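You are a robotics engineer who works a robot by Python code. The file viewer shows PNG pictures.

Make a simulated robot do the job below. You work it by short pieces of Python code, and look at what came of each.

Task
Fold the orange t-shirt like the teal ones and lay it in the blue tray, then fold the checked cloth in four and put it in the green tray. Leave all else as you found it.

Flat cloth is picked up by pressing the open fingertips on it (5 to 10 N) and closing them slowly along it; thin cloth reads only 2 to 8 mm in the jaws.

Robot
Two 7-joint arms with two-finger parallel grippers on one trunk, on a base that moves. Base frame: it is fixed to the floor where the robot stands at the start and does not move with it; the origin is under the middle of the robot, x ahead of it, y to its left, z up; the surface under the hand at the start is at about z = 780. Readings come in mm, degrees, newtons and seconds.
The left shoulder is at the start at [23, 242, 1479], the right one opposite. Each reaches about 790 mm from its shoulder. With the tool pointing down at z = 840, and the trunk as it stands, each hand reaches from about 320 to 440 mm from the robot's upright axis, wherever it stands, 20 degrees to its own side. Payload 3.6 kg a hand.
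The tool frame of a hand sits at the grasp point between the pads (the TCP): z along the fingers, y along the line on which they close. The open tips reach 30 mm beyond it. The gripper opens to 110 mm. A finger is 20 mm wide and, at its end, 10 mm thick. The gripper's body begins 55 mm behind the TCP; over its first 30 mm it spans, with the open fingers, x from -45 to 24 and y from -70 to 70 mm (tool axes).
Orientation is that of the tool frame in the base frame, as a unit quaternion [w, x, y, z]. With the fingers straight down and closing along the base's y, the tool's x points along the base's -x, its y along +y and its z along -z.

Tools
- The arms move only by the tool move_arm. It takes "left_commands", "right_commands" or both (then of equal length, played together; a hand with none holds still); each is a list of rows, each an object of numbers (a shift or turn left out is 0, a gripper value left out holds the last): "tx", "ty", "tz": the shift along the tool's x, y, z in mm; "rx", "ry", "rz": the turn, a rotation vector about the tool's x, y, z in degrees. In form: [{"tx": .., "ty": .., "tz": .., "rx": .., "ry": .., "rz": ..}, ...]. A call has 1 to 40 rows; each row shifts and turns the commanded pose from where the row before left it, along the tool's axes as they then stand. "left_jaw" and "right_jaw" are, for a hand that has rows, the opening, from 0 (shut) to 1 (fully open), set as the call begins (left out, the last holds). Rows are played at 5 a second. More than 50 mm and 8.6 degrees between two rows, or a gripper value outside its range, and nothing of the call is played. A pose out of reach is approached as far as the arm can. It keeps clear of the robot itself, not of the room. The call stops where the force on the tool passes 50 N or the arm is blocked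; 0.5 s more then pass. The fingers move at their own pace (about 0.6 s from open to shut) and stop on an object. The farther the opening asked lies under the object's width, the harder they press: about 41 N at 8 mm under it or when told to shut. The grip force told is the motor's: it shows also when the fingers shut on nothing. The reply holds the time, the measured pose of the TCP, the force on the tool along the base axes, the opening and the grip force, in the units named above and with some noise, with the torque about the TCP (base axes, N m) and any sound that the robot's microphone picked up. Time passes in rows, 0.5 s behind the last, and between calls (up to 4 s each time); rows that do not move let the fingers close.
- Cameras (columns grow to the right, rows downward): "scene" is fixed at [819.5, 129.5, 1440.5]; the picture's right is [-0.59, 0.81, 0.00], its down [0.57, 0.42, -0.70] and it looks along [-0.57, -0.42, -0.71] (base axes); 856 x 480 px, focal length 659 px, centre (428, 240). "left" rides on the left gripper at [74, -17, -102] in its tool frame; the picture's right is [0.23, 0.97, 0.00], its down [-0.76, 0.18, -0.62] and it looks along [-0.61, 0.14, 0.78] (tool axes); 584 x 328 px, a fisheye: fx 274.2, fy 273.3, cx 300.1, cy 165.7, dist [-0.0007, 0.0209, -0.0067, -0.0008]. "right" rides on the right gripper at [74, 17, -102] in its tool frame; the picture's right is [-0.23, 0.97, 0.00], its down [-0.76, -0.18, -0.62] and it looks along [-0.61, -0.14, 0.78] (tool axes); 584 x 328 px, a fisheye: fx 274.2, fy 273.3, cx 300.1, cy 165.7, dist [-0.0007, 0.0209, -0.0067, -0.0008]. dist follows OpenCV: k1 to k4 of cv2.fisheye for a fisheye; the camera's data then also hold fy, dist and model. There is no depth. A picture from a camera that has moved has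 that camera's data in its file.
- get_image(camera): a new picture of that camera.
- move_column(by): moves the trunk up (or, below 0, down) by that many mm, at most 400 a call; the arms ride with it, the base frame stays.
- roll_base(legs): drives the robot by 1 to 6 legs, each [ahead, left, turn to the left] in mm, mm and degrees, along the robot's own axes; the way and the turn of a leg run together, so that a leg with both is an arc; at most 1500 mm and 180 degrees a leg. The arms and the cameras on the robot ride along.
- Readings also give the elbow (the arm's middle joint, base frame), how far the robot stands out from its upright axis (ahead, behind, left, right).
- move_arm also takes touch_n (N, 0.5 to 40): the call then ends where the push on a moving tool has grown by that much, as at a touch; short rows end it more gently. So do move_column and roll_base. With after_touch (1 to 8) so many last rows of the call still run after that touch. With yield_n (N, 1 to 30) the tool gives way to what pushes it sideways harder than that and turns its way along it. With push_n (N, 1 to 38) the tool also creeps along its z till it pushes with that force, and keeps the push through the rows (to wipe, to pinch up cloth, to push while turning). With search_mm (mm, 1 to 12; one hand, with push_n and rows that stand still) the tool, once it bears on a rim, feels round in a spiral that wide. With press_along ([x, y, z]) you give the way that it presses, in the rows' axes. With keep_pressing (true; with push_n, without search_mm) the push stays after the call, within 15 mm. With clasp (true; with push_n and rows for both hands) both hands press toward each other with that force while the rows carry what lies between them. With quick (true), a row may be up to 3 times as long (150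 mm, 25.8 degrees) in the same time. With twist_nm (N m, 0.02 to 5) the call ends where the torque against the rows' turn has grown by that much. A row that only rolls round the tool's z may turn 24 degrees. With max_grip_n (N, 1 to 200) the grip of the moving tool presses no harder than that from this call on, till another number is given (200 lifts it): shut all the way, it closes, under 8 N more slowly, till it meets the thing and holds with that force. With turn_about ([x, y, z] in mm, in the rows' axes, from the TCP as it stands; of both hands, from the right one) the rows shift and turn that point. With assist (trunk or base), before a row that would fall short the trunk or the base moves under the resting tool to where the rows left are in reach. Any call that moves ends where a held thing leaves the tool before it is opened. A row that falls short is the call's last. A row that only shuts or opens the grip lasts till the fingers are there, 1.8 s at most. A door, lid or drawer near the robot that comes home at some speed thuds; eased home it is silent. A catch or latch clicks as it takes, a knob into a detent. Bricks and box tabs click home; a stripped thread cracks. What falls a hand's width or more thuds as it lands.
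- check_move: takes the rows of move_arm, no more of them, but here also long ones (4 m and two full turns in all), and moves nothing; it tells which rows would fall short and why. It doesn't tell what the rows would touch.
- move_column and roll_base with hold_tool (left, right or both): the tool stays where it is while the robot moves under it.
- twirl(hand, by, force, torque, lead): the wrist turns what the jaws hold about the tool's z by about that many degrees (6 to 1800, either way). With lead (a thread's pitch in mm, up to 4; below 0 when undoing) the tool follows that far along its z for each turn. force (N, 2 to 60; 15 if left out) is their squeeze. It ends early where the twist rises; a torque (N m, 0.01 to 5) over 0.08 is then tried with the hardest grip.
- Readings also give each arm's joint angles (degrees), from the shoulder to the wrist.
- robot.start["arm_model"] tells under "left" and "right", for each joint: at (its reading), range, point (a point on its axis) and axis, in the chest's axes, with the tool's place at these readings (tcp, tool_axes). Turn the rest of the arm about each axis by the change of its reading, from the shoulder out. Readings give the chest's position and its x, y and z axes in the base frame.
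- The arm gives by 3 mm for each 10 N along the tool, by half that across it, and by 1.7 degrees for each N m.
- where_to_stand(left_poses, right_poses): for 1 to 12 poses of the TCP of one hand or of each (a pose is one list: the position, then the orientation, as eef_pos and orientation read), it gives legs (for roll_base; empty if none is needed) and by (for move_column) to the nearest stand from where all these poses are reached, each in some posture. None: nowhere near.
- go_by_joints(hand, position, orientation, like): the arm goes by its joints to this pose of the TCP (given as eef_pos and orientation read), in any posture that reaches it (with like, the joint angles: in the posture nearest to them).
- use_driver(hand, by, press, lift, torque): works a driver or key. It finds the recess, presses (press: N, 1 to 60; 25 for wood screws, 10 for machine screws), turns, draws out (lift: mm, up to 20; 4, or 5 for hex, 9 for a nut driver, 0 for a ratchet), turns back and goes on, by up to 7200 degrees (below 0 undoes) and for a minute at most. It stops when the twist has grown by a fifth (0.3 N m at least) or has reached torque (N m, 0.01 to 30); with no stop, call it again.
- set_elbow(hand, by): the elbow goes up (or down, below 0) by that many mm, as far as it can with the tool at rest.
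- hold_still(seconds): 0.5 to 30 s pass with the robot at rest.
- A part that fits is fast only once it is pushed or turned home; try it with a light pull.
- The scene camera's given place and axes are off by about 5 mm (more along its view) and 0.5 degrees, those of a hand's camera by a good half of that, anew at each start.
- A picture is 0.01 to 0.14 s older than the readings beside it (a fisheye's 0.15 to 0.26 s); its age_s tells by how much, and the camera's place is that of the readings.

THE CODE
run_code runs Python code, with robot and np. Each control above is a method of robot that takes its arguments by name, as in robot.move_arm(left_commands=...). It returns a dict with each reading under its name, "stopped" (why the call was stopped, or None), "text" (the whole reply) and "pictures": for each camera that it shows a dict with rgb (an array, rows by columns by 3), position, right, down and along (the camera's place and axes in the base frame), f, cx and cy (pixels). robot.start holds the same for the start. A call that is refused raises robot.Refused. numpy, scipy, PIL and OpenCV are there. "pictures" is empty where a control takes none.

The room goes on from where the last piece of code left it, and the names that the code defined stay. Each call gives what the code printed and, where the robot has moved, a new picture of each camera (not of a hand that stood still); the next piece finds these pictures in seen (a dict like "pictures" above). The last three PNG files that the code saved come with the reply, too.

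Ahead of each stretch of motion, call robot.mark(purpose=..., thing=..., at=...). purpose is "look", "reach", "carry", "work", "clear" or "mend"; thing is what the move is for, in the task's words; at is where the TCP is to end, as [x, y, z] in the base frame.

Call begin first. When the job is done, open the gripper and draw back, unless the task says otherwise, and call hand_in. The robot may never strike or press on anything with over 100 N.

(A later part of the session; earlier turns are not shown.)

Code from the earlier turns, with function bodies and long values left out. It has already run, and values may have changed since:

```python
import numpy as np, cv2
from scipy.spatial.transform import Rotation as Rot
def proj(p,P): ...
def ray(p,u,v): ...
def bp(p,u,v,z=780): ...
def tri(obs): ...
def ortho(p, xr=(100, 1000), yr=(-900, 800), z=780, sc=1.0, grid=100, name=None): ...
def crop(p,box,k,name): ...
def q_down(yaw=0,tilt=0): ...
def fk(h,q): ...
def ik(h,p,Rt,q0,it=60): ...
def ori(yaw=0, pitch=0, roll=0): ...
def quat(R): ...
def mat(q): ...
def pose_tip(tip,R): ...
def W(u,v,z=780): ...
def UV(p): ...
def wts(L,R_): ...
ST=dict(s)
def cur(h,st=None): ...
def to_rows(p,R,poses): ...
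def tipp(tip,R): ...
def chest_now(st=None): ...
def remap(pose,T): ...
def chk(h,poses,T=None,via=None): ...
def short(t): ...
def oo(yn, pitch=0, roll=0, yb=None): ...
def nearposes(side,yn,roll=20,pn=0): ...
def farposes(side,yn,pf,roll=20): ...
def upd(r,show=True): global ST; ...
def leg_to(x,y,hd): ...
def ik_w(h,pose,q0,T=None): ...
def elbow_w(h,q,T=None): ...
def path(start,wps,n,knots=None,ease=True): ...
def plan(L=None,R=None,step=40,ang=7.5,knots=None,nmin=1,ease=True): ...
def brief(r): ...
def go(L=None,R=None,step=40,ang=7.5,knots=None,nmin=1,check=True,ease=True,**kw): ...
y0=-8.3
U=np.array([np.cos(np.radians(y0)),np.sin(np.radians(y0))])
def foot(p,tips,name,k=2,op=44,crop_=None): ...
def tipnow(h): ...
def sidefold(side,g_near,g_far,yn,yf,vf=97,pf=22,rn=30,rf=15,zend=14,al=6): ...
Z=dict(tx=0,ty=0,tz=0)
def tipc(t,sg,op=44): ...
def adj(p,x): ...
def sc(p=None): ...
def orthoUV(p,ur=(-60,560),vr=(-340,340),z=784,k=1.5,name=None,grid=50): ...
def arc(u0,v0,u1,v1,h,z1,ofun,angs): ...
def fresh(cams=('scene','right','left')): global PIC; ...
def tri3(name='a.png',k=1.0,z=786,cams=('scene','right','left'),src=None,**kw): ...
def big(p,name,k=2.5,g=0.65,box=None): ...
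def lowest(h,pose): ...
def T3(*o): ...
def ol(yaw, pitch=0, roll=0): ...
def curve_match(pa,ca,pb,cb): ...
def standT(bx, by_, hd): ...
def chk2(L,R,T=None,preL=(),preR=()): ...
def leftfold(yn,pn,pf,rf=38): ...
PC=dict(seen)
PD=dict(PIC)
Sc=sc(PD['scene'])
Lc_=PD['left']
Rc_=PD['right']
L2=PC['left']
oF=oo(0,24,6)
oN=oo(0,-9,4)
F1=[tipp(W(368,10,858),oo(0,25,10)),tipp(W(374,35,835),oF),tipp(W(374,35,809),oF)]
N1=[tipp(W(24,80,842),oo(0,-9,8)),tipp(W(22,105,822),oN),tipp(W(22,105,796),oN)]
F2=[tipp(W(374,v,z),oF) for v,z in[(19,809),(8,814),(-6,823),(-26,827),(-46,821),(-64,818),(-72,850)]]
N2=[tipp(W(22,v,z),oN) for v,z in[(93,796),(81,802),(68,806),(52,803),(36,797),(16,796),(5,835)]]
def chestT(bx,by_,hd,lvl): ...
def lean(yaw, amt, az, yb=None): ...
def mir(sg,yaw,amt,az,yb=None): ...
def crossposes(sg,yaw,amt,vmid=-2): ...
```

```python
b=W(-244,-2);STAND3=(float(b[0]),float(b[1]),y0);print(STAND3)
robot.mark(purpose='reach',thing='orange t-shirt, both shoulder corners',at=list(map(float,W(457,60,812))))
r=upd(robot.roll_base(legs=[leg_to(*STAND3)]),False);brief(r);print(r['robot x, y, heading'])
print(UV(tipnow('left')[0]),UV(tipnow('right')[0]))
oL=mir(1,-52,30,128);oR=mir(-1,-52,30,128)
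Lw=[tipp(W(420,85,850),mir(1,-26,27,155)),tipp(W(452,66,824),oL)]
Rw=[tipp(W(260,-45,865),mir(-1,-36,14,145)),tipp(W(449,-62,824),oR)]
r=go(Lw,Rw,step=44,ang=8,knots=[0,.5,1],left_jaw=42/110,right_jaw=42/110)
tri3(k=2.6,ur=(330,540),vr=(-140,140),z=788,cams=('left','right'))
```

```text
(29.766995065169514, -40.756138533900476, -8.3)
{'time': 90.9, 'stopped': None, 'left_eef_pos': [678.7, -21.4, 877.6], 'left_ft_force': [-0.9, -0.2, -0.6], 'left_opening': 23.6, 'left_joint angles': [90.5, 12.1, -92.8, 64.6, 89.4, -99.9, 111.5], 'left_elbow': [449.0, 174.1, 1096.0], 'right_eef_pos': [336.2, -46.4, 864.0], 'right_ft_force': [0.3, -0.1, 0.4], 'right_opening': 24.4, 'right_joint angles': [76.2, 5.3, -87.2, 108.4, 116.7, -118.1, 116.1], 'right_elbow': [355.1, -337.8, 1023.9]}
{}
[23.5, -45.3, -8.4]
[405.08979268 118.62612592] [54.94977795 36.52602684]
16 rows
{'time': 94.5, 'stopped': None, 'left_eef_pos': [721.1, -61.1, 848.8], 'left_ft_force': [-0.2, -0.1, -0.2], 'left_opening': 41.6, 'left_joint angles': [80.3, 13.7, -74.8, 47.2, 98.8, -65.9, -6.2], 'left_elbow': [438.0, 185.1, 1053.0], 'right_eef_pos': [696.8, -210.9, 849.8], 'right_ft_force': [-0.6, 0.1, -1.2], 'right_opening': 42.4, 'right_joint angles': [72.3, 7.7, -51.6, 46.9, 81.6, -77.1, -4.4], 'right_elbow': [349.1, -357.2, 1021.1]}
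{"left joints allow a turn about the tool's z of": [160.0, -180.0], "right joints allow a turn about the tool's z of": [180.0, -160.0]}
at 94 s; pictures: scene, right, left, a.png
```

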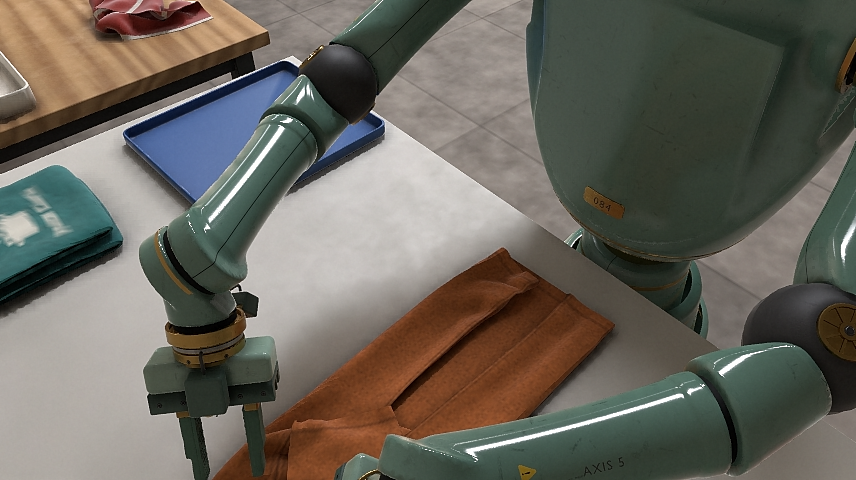

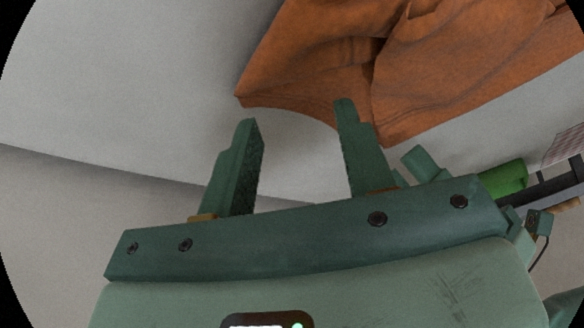

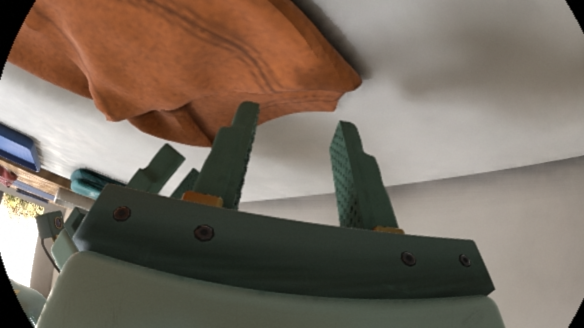

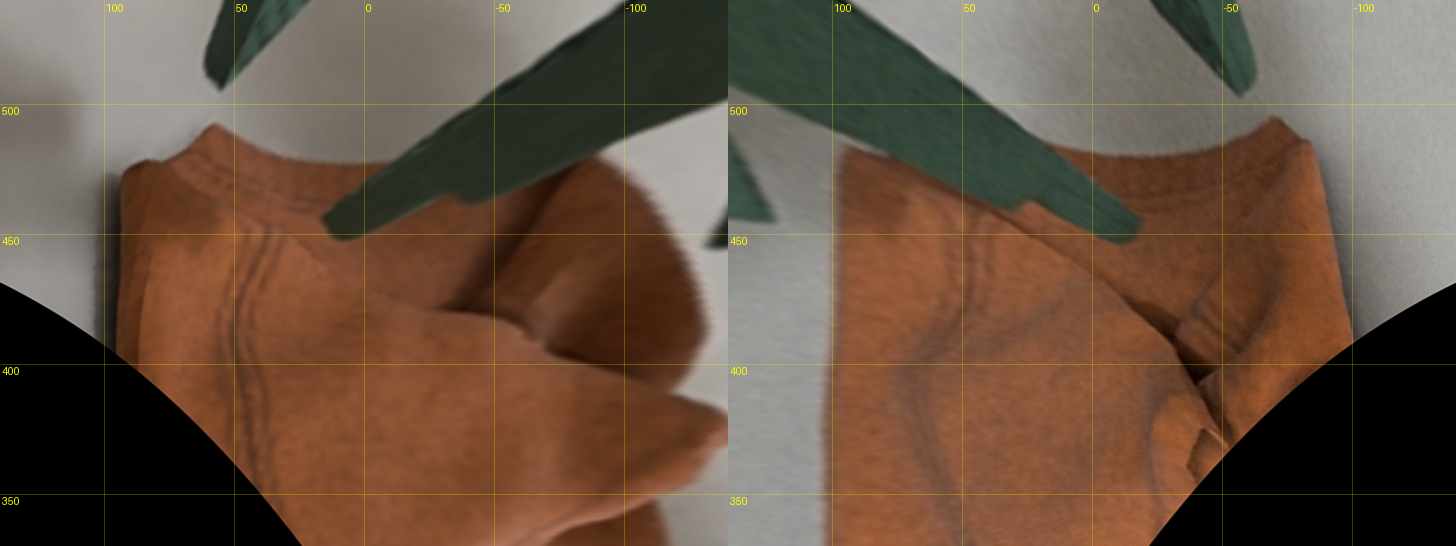

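```python
gL=W(450,58,790);gR=W(453,-57,790)
r=go([tipp(gL-12*oL[:,2],oL)],[tipp(gR-12*oR[:,2],oR)],step=13)
r=upd(robot.move_arm(left_commands=[Z]*7,right_commands=[Z]*7,push_n=8),False);brief(r)
print(UV(tipnow('left')[0]),UV(tipnow('right')[0]),tipnow('left')[0][2],tipnow('right')[0][2])
print(oL[:,1].round(2),oR[:,1].round(2))
```

```text
2 rows
{'time': 95.2, 'stopped': None, 'left_eef_pos': [715.2, -63.5, 826.7], 'left_ft_force': [-0.1, 0.0, 0.0], 'left_opening': 41.6, 'left_joint angles': [78.2, 13.2, -75.0, 46.8, 96.9, -63.4, -7.0], 'left_elbow': [433.9, 182.8, 1041.8], 'right_eef_pos': [696.6, -210.3, 825.8], 'right_ft_force': [-0.4, 0.0, -1.0], 'right_opening': 42.4, 'right_joint angles': [71.0, 6.2, -51.6, 43.1, 80.3, -73.5, -8.1], 'right_elbow': [348.1, -348.8, 1014.9]}
{"left joints allow a turn about the tool's z of": [160.0, -180.0], "right joints allow a turn about the tool's z of": [180.0, -160.0]}
{'time': 97.1, 'stopped': None, 'left_eef_pos': [718.7, -71.0, 814.2], 'left_ft_force': [-0.6, 1.0, 5.6], 'left_opening': 41.6, 'left_joint angles': [77.6, 8.9, -73.7, 38.8, 97.7, -62.6, -12.5], 'left_elbow': [431.8, 160.1, 1039.1], 'right_eef_pos': [703.3, -203.6, 813.4], 'right_ft_force': [-2.0, 0.3, 5.4], 'right_opening': 42.4, 'right_joint angles': [72.4, 2.2, -51.1, 34.2, 79.7, -69.5, -13.9], 'right_elbow': [354.0, -328.0, 1022.0]}
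{'left_mean force': [-0.14, 0.32, 1.32], 'right_mean force': [-0.61, -0.25, 1.05], "left joints allow a turn about the tool's z of": [160.0, -180.0], "right joints allow a turn about the tool's z of": [190.0, -160.0]}
[451.11345968  55.67416527] [455.24429908 -53.95827875] 788.1613004675394 787.4876927874121
[0.87 0.5  0.  ] [-0.69  0.72 -0.  ]
at 97 s; pictures: scene, right, left
```

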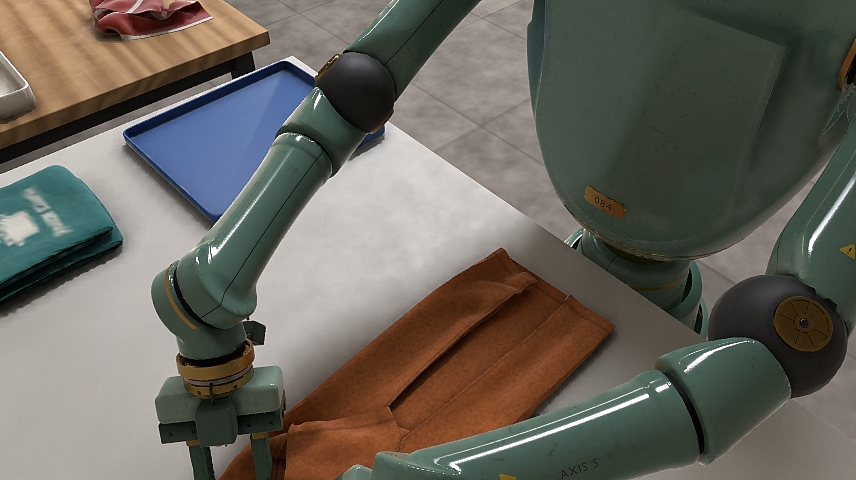

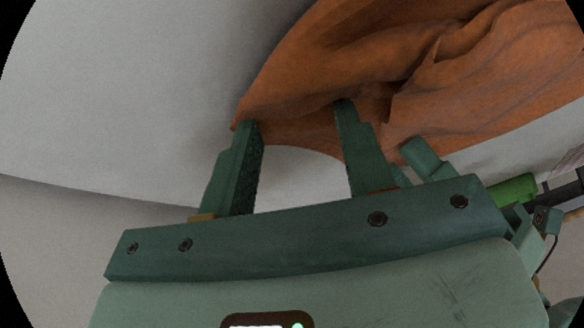

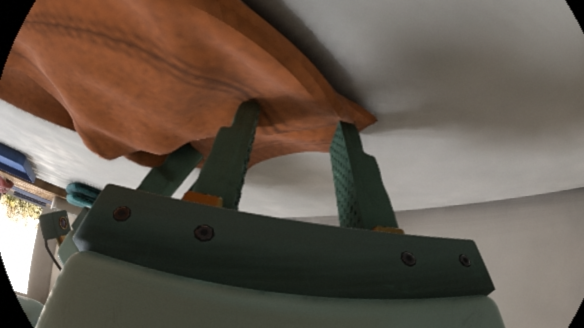

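```python
shL=[dict(ty=-4.5)]*3+[Z]*4;shR=[dict(ty=4.5)]*3+[Z]*4
t=robot.check_move(left_commands=[dict(ty=-17,tz=3)],right_commands=[dict(ty=17,tz=3)])['text'];print(t)
assert 'short' not in t
r=upd(robot.move_arm(left_commands=shL,right_commands=shR,push_n=8,left_jaw=0,right_jaw=0),False);brief(r)
print(UV(tipnow('left')[0]),UV(tipnow('right')[0]),tipnow('left')[0][2],tipnow('right')[0][2])
tri3(k=1.25,vr=(-220,220))
```

```text
every row is in reach
{'time': 98.9, 'stopped': None, 'left_eef_pos': [707.6, -78.9, 813.9], 'left_ft_force': [0.7, 0.6, 6.8], 'left_opening': 4.2, 'left_joint angles': [77.0, 10.4, -75.1, 44.2, 95.5, -62.0, -7.9], 'left_elbow': [431.0, 167.9, 1036.1], 'right_eef_pos': [695.0, -192.8, 813.3], 'right_ft_force': [-2.0, -1.2, 9.8], 'right_opening': 3.6, 'right_joint angles': [70.7, 3.3, -52.2, 39.8, 78.0, -70.5, -9.1], 'right_elbow': [348.9, -333.0, 1012.9]}
{'left_mean force': [0.52, 0.63, 8.27], 'right_mean force': [0.29, -0.79, 8.0], "left joints allow a turn about the tool's z of": [160.0, -180.0], "right joints allow a turn about the tool's z of": [180.0, -160.0]}
[441.43247805  46.32577185] [445.5502811  -44.68419844] 787.8858071554757 787.3176998057704
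at 99 s; pictures: scene, right, left, a.png
```

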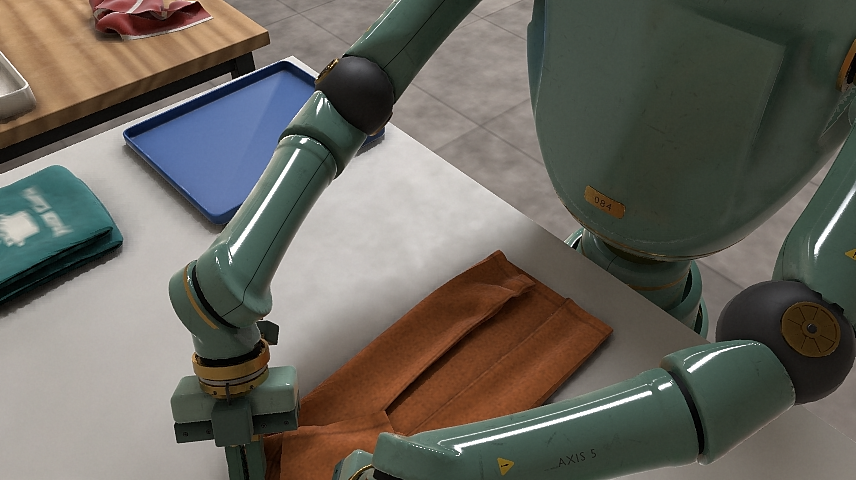

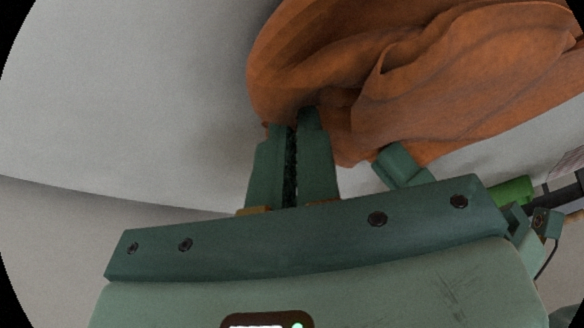

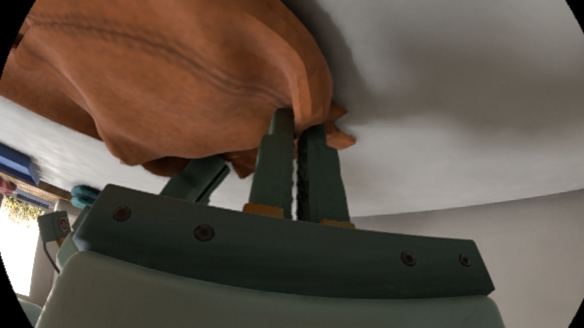

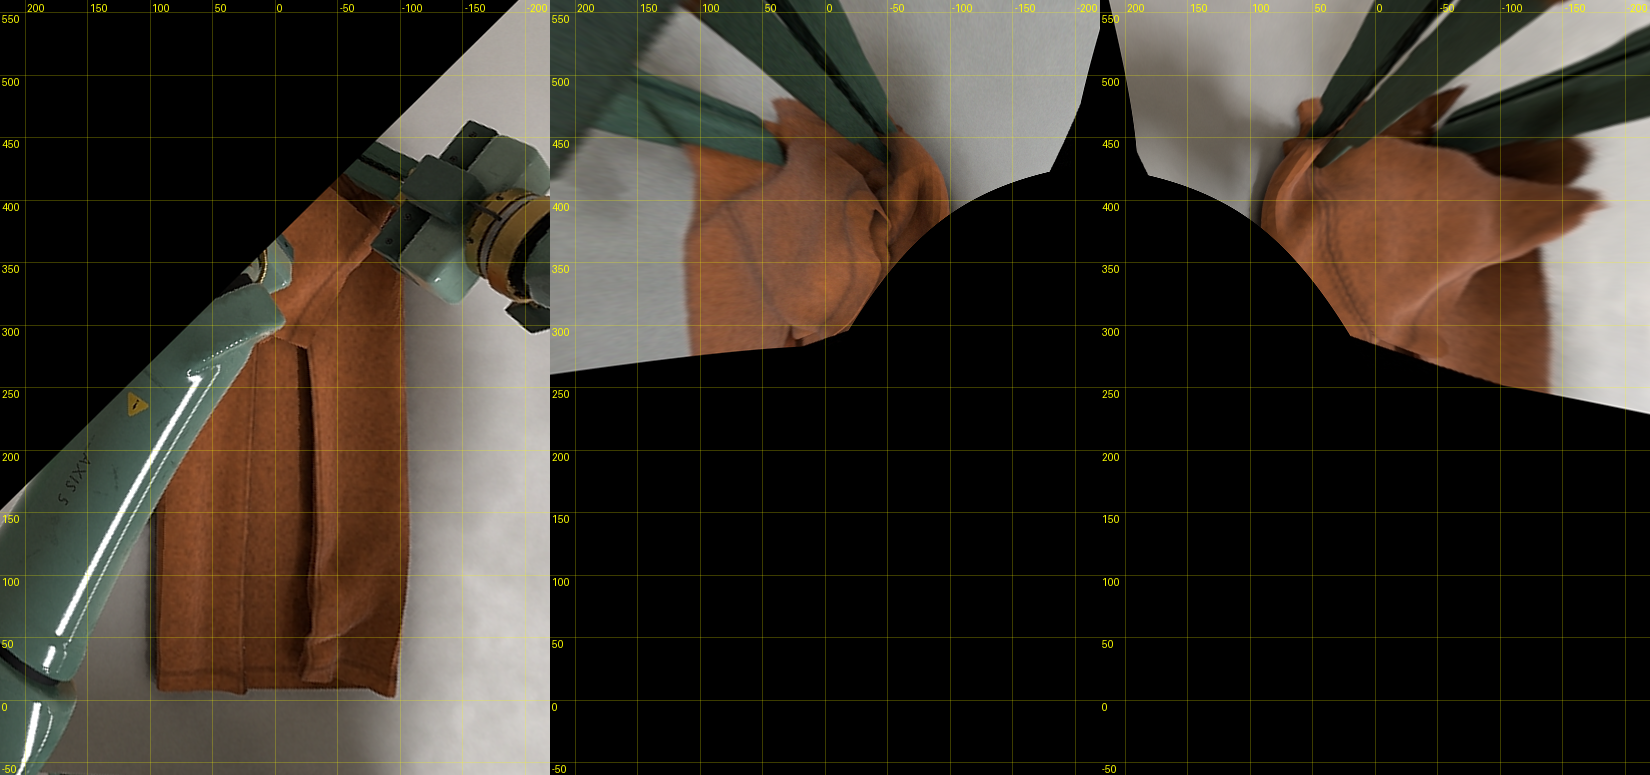

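```python
def crossarc(sg,tab,vm=1):
    return [tipp(W(u,vm+sg*v,z),mir(sg,yaw,amt,az)) for u,v,z,yaw,amt,az in tab]
tab1=[(438,46,830,-55,32,127),(412,46,888,-63,35,124),(378,46,927,-72,38,122),(335,46,958,-82,40,120)]
tab2=[(125,46,925,-98,42,122),(88,46,880,-110,42,124),(68,46,840,-118,42,126),(62,46,818,-120,42,126)]
L1,R1=crossarc(1,tab1),crossarc(-1,tab1);L2,R2=crossarc(1,tab2),crossarc(-1,tab2)
bx,by_,hd=ST['robot x, y, heading'];T=standT(bx-170*U[0],by_-170*U[1],hd)
print(chk2(L2,R2,T,L1,R1),[round(lowest('left',p)) for p in L2])
robot.mark(purpose='work',thing='orange t-shirt, fold collar end onto the hem',at=list(map(float,L2[-1][0])))
r=go(L1,R1,step=28,ang=6)
```

```text
OK [946, 896, 854, 832]
10 rows
{'time': 101.3, 'stopped': None, 'left_eef_pos': [603.3, -58.0, 976.9], 'left_ft_force': [0.2, -0.6, -0.6], 'left_opening': 4.2, 'left_joint angles': [82.9, 36.6, -71.5, 98.4, 97.8, -70.2, -4.1], 'left_elbow': [419.1, 305.9, 1081.3], 'right_eef_pos': [584.7, -181.7, 975.5], 'right_ft_force': [-0.2, 0.8, -1.6], 'right_opening': 3.6, 'right_joint angles': [67.4, 26.3, -49.1, 97.5, 92.3, -90.0, -0.8], 'right_elbow': [304.8, -450.9, 1010.9]}
{"left joints allow a turn about the tool's z of": [170.0, -180.0], "right joints allow a turn about the tool's z of": [170.0, -170.0]}
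at 101 s; pictures: scene, right, left
```

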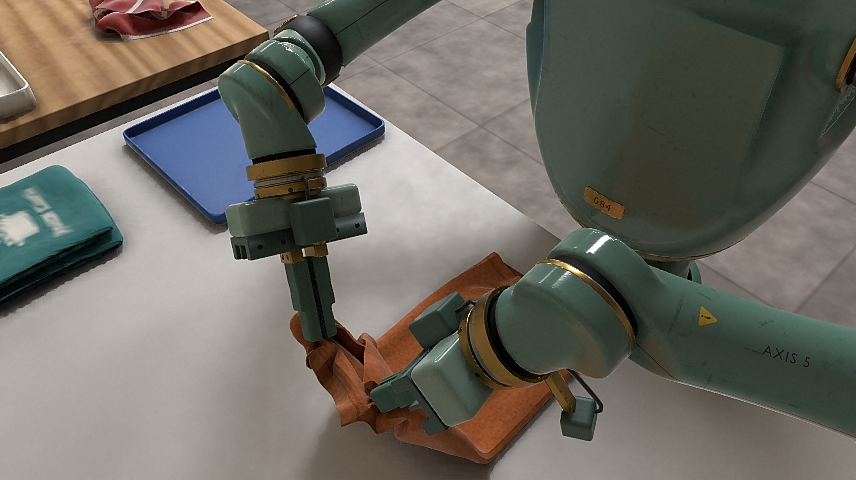

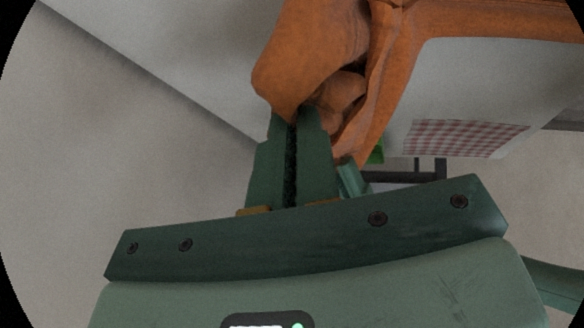

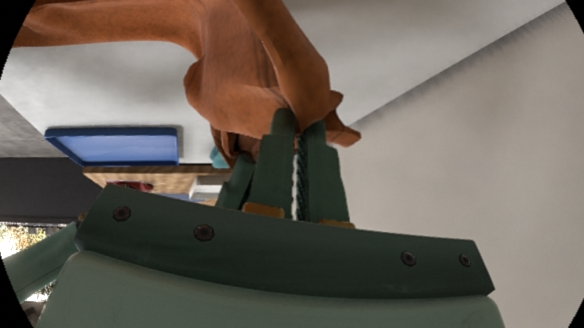

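```python
fresh()
big(PIC['scene'],'a.png',4,0.7,(260,240,600,480))
big(PIC['right'],'b.png',4,0.6,(220,0,520,200))
big(PIC['left'],'c.png',4,0.6,(100,0,400,200))
Sc=sc(PIC['scene']);print(UV(bp(Sc,494,253,795)),UV(bp(Sc,486,463,786)))
```

```text
[ 18.78327121 -90.31743127] [248.10045461  96.39822383]
at 104 s; pictures: a.png, b.png, c.png
```

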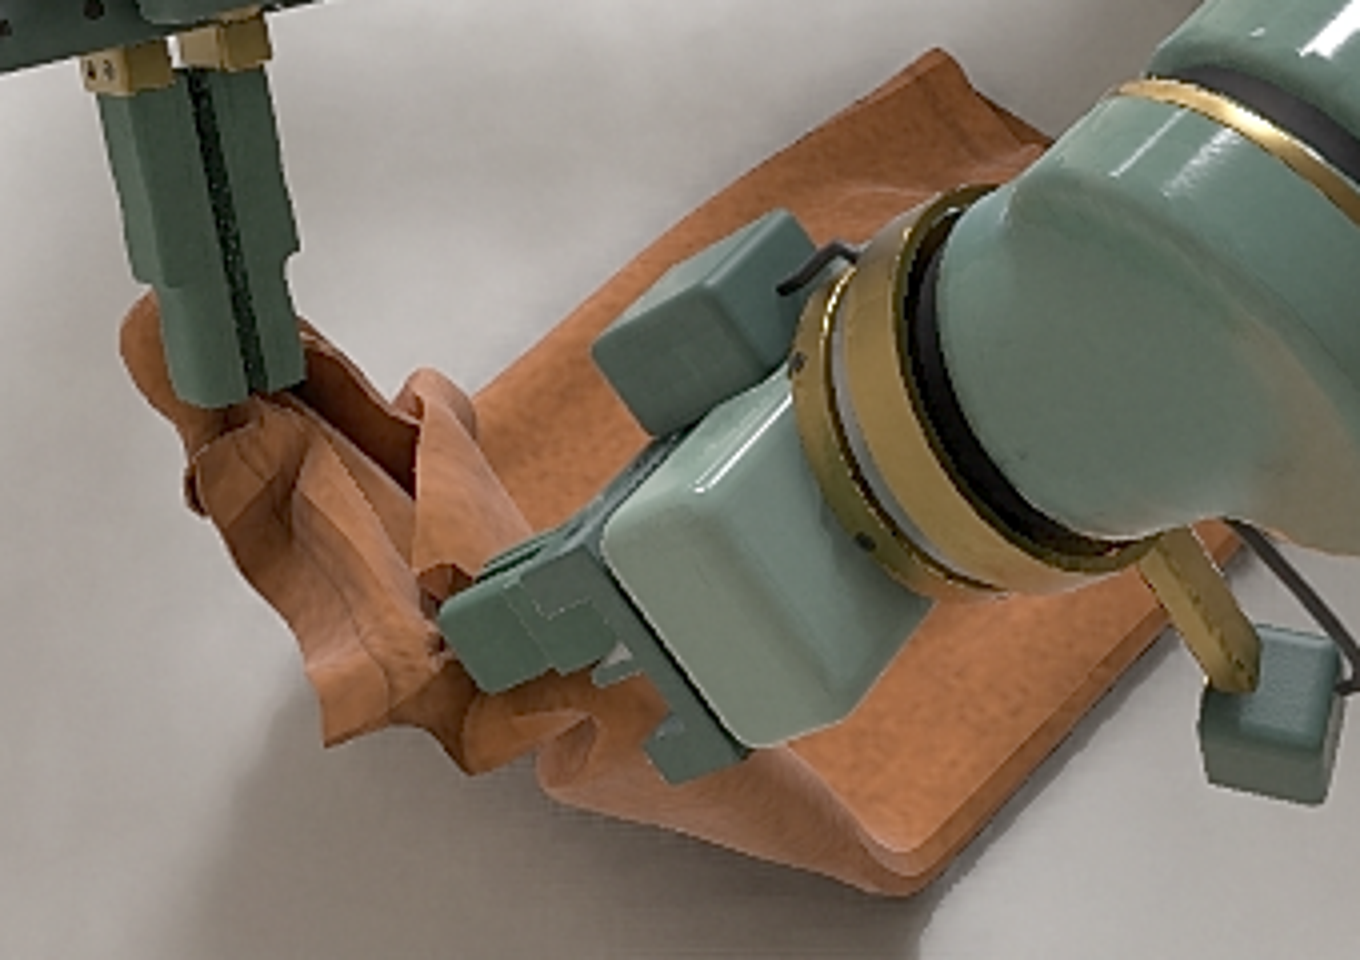

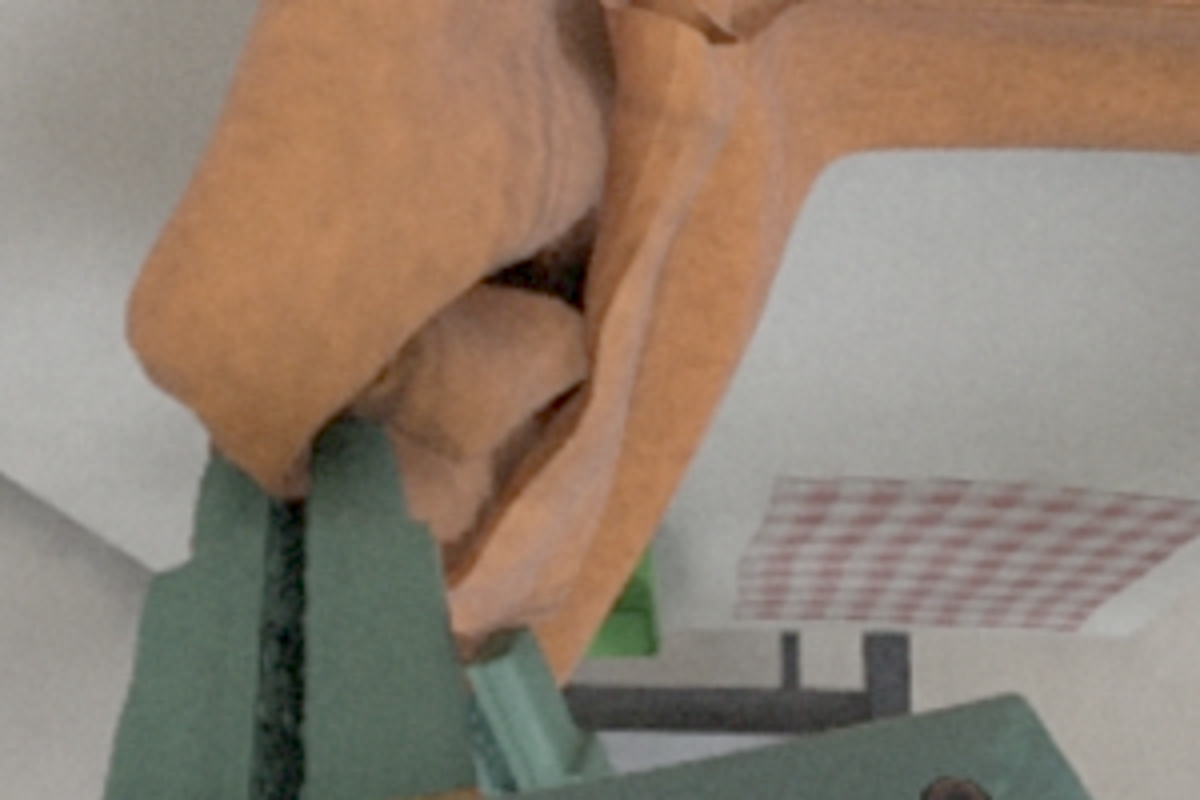

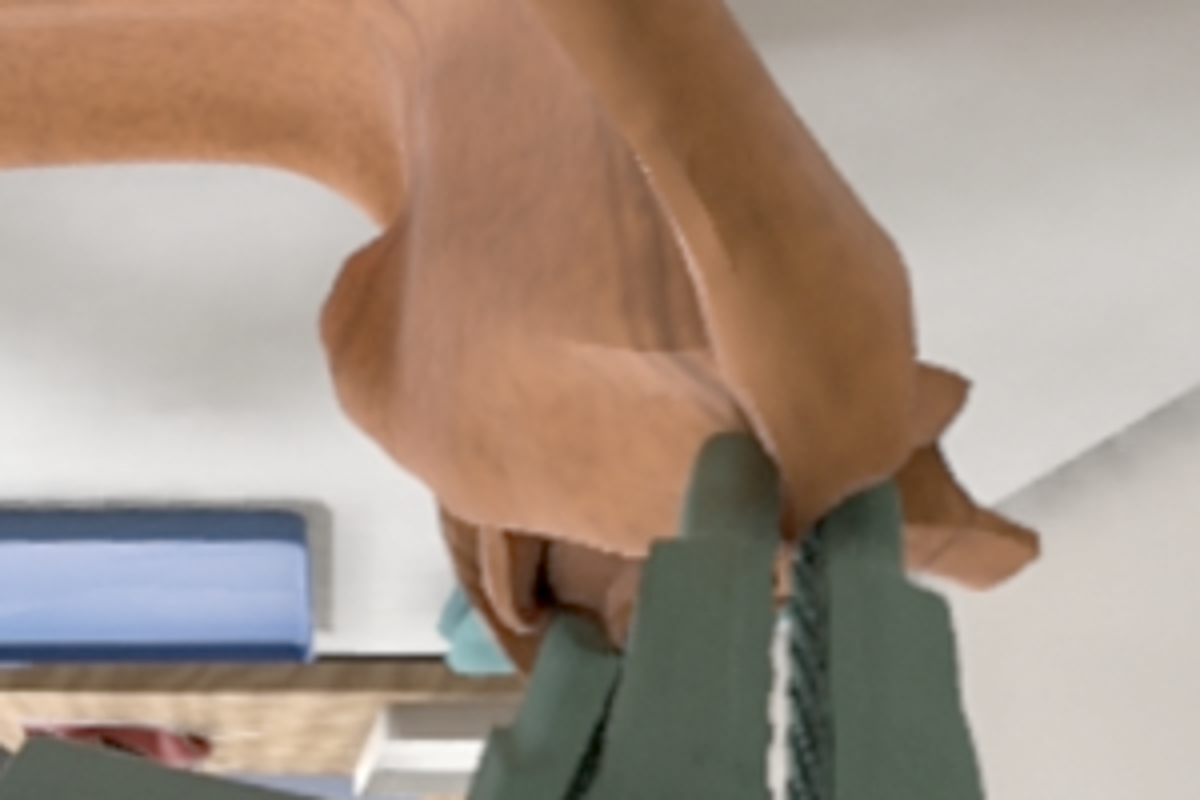

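```python
r=upd(robot.roll_base(legs=[[-170,0,0]]),False);brief(r);print(r['robot x, y, heading'])
print(UV(tipnow('left')[0]),UV(tipnow('right')[0]),tipnow('left')[0][2])
tab2=[(130,48,925,-96,41,122),(98,50,882,-108,42,124),(80,52,842,-117,42,126)]
L2,R2=crossarc(1,tab2,-1),crossarc(-1,tab2,-1)
r=go(L2,R2,step=24,ang=6)
tri3(k=1.6,ur=(-80,340),vr=(-170,170),z=795)
```

```text
{'time': 105.9, 'stopped': None, 'left_eef_pos': [437.1, -33.1, 977.3], 'left_ft_force': [0.3, -0.5, -0.5], 'left_opening': 4.2, 'left_joint angles': [83.0, 36.5, -71.5, 98.3, 97.8, -70.2, -4.1], 'left_elbow': [252.0, 330.8, 1080.8], 'right_eef_pos': [418.9, -157.0, 975.6], 'right_ft_force': [-0.3, 0.9, -1.3], 'right_opening': 3.6, 'right_joint angles': [67.6, 26.3, -49.3, 97.5, 92.0, -90.2, -0.5], 'right_elbow': [140.1, -426.1, 1011.0]}
{}
[-141.8, -24.1, -8.3]
[167.62060569  47.69938927] [167.40838588 -44.18400261] 954.3096665606605
9 rows
{'time': 108.3, 'stopped': None, 'left_eef_pos': [348.7, -17.5, 863.8], 'left_ft_force': [-0.4, -1.8, -0.3], 'left_opening': 4.0, 'left_joint angles': [65.2, 44.2, -76.8, 116.8, 65.0, -58.1, -27.1], 'left_elbow': [203.2, 372.0, 1017.3], 'right_eef_pos': [329.3, -152.4, 864.1], 'right_ft_force': [-0.2, 2.3, -1.6], 'right_opening': 3.2, 'right_joint angles': [46.9, 35.4, -54.2, 116.3, 67.2, -75.1, -33.7], 'right_elbow': [54.2, -458.0, 946.8]}
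{"left joints allow a turn about the tool's z of": [220.0, -230.0], "right joints allow a turn about the tool's z of": [230.0, -220.0]}
at 109 s; pictures: scene, right, left, a.png
```

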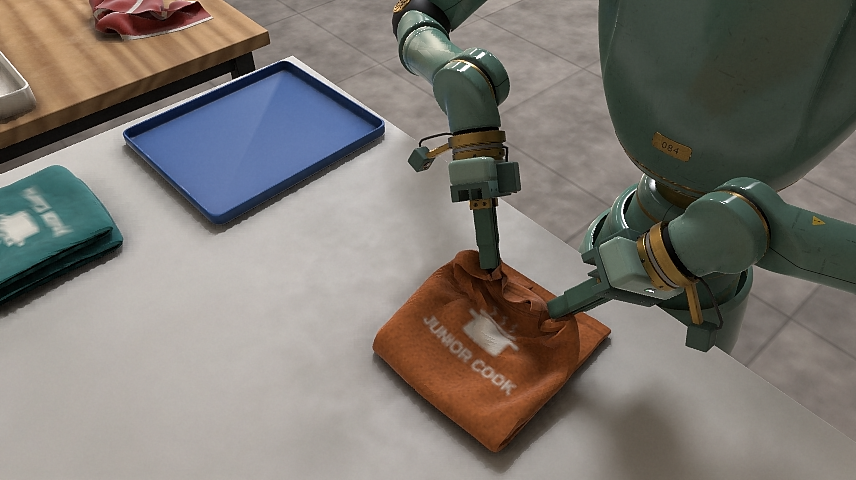

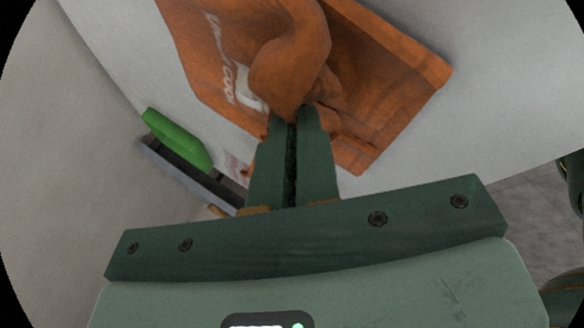

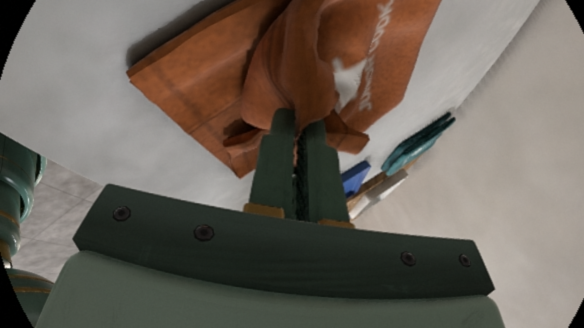

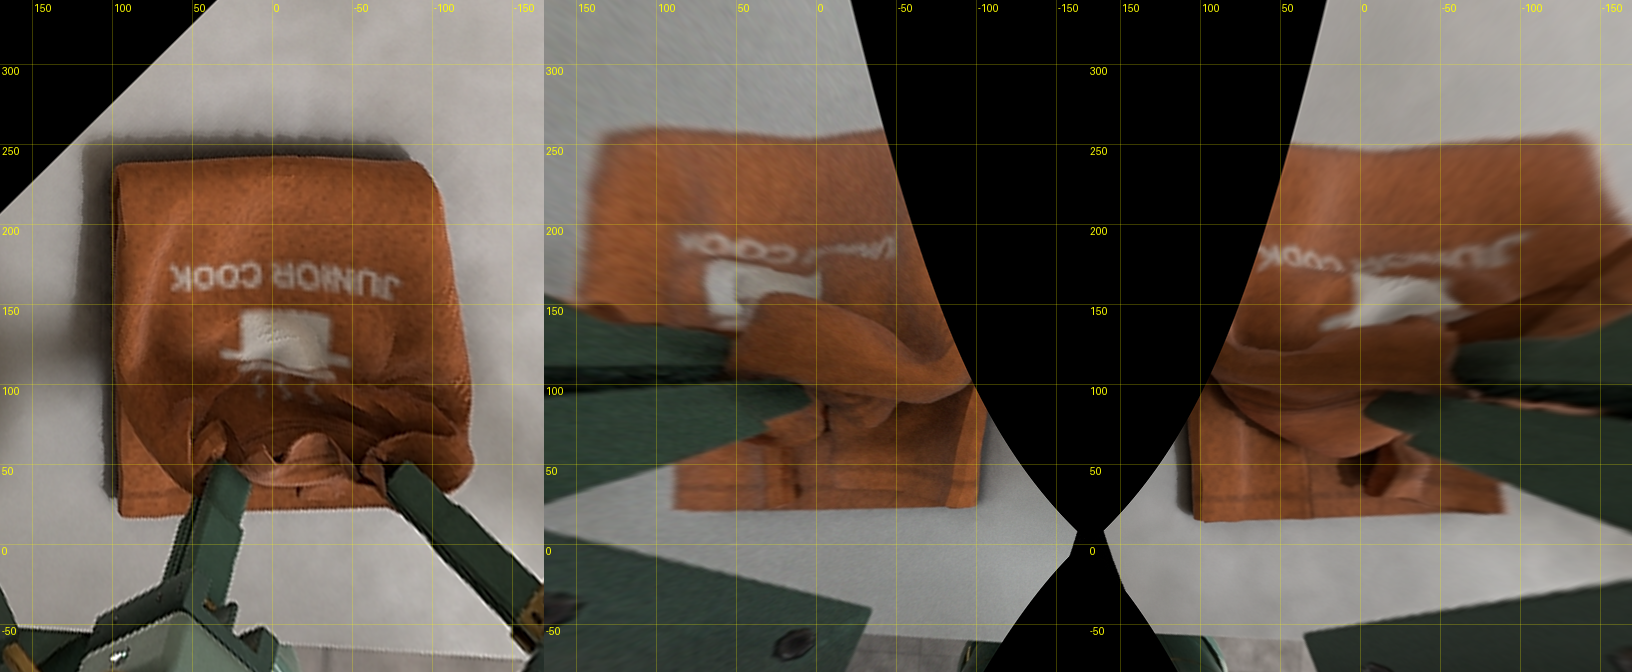

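```python
tab3=[(73,51,814,-120,42,128)]
L3,R3=crossarc(1,tab3,-1),crossarc(-1,tab3,-1);print(lowest('left',L3[0]))
r=go(L3,R3,step=12,ang=4)
tab4=[(70,54,816,-120,42,128),(38,78,814,-120,38,130),(25,100,860,-112,25,125)]
robot.mark(purpose='clear',thing='orange t-shirt',at=list(map(float,W(25,100,885))))
r=go(crossarc(1,tab4,-1),crossarc(-1,tab4,-1),step=20,ang=6,knots=[0,.2,.58,1],nmin=11,left_jaw=0.24,right_jaw=0.24)
tri3(k=1.6,ur=(-80,340),vr=(-170,170),z=800)
big(PIC['scene'],'b.png',4,0.7,(350,220,650,470))
```

```text
827.7229558407473
3 rows
{'time': 113.9, 'stopped': None, 'left_eef_pos': [341.3, -17.9, 836.6], 'left_ft_force': [-0.8, -1.5, 0.1], 'left_opening': 4.0, 'left_joint angles': [61.9, 43.3, -78.2, 116.2, 57.9, -57.3, -28.2], 'left_elbow': [195.8, 369.1, 1003.1], 'right_eef_pos': [321.5, -149.4, 836.2], 'right_ft_force': [-0.2, 1.7, -1.1], 'right_opening': 3.2, 'right_joint angles': [42.7, 34.6, -54.9, 115.8, 60.1, -72.8, -37.2], 'right_elbow': [40.9, -452.0, 931.9]}
{"left joints allow a turn about the tool's z of": [220.0, -240.0], "right joints allow a turn about the tool's z of": [220.0, -220.0]}
11 rows
{'time': 116.6, 'stopped': None, 'left_eef_pos': [304.2, 32.0, 886.6], 'left_ft_force': [-0.3, -0.3, -0.5], 'left_opening': 26.0, 'left_joint angles': [74.2, 48.3, -79.4, 126.4, 84.8, -82.2, -11.1], 'left_elbow': [209.9, 388.0, 1055.0], 'right_eef_pos': [272.2, -187.2, 887.0], 'right_ft_force': [-0.5, 0.0, -1.0], 'right_opening': 26.4, 'right_joint angles': [55.2, 40.4, -57.5, 126.0, 86.4, -101.2, -10.2], 'right_elbow': [66.7, -482.0, 982.8]}
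{"left joints allow a turn about the tool's z of": [160.0, -180.0], "right joints allow a turn about the tool's z of": [180.0, -160.0]}
at 117 s; pictures: scene, right, left, a.png, b.png
```

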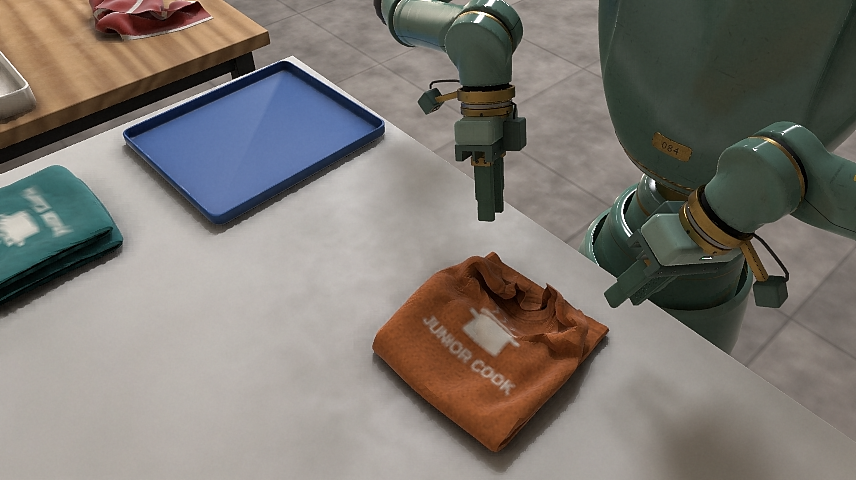

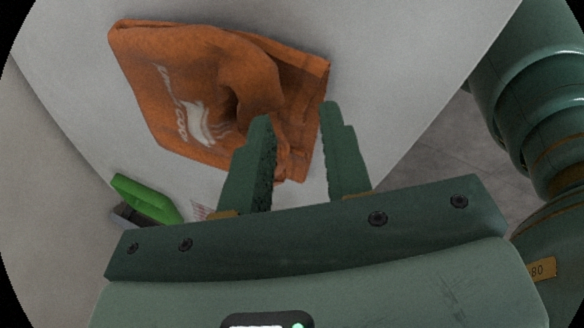

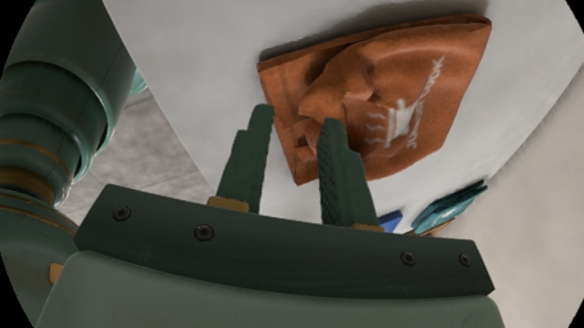

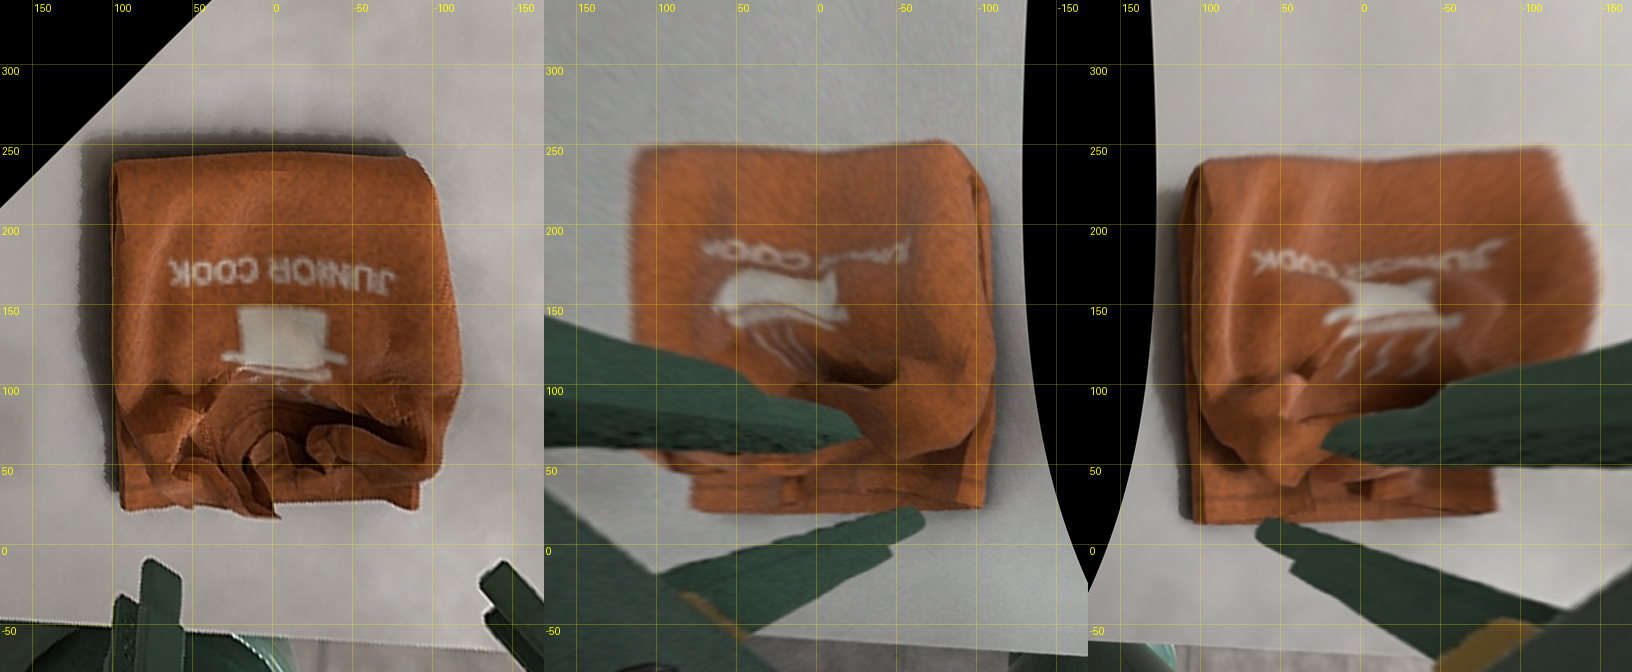

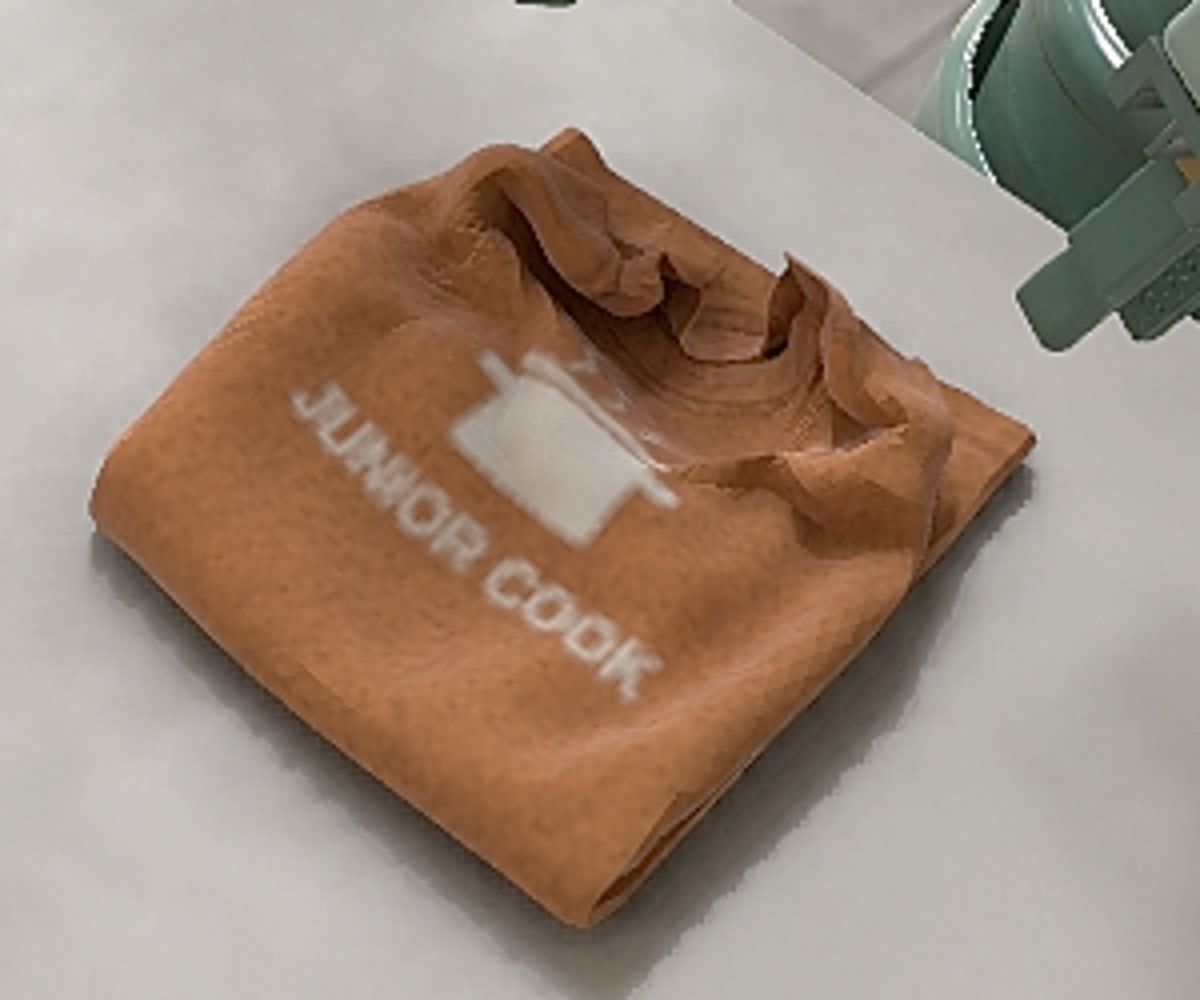

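```python
PF=dict(PIC);Sc=sc(PIC['scene'])
ortho(Sc,xr=(-100,550),yr=(-1050,-350),z=808,sc=1.5,grid=50,name='a.png')
print([bp(Sc,*uv,808)[:2].round(0) for uv in[(217,217),(124,133),(288,61),(385,124)]])
print('side table corner',[bp(Sc,269,33,z)[:2].round(0) for z in(740,780,820)],'leg',[bp(Sc,243,75,z)[:2].round(0) for z in(600,650,700)])
for y in(-560,-640,-720):
  for x in (300,380):
    print(x,y,wts([[x,y+60,830]+quat(ori(-100))],[[x,y-60,830]+quat(ori(80))]))
print(ST['robot x, y, heading'],ST['stands out'])
print('fold',[ (UV(bp(Sc,*uv,z)).round(0)) for uv in[(373,348),(430,401),(496,451)] for z in (788,798)])
```

```text
[array([ 458., -511.]), array([ 414., -785.]), array([  99., -729.]), array([ 147., -460.])]
side table corner [array([ -38., -938.]), array([  11., -877.]), array([  60., -816.])] leg [array([  -29., -1052.]), array([  21., -982.]), array([  72., -912.])]
300 -560 ([[225.0, -300.0, 0.0]], 0.0)
380 -560 ([[150.0, -375.0, 0.0]], 0.0)
300 -640 ([[225.0, -375.0, 0.0]], 0.0)
380 -640 ([[150.0, -450.0, 0.0]], 0.0)
300 -720 ([[75.0, -375.0, 0.0], [0.0, 0.0, -15.0]], -100.0)
380 -720 ([[150.0, -450.0, 0.0], [0.0, 0.0, -15.0]], 0.0)
[-141.9, -24.1, -8.3] [480.0, 300.0, 520.0, 500.0]
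fold [array([234., -95.]), array([239., -90.]), array([238.,   4.]), array([242.,   8.]), array([231.,  96.]), array([236.,  98.])]
at 117 s; pictures: scene, a.png
```

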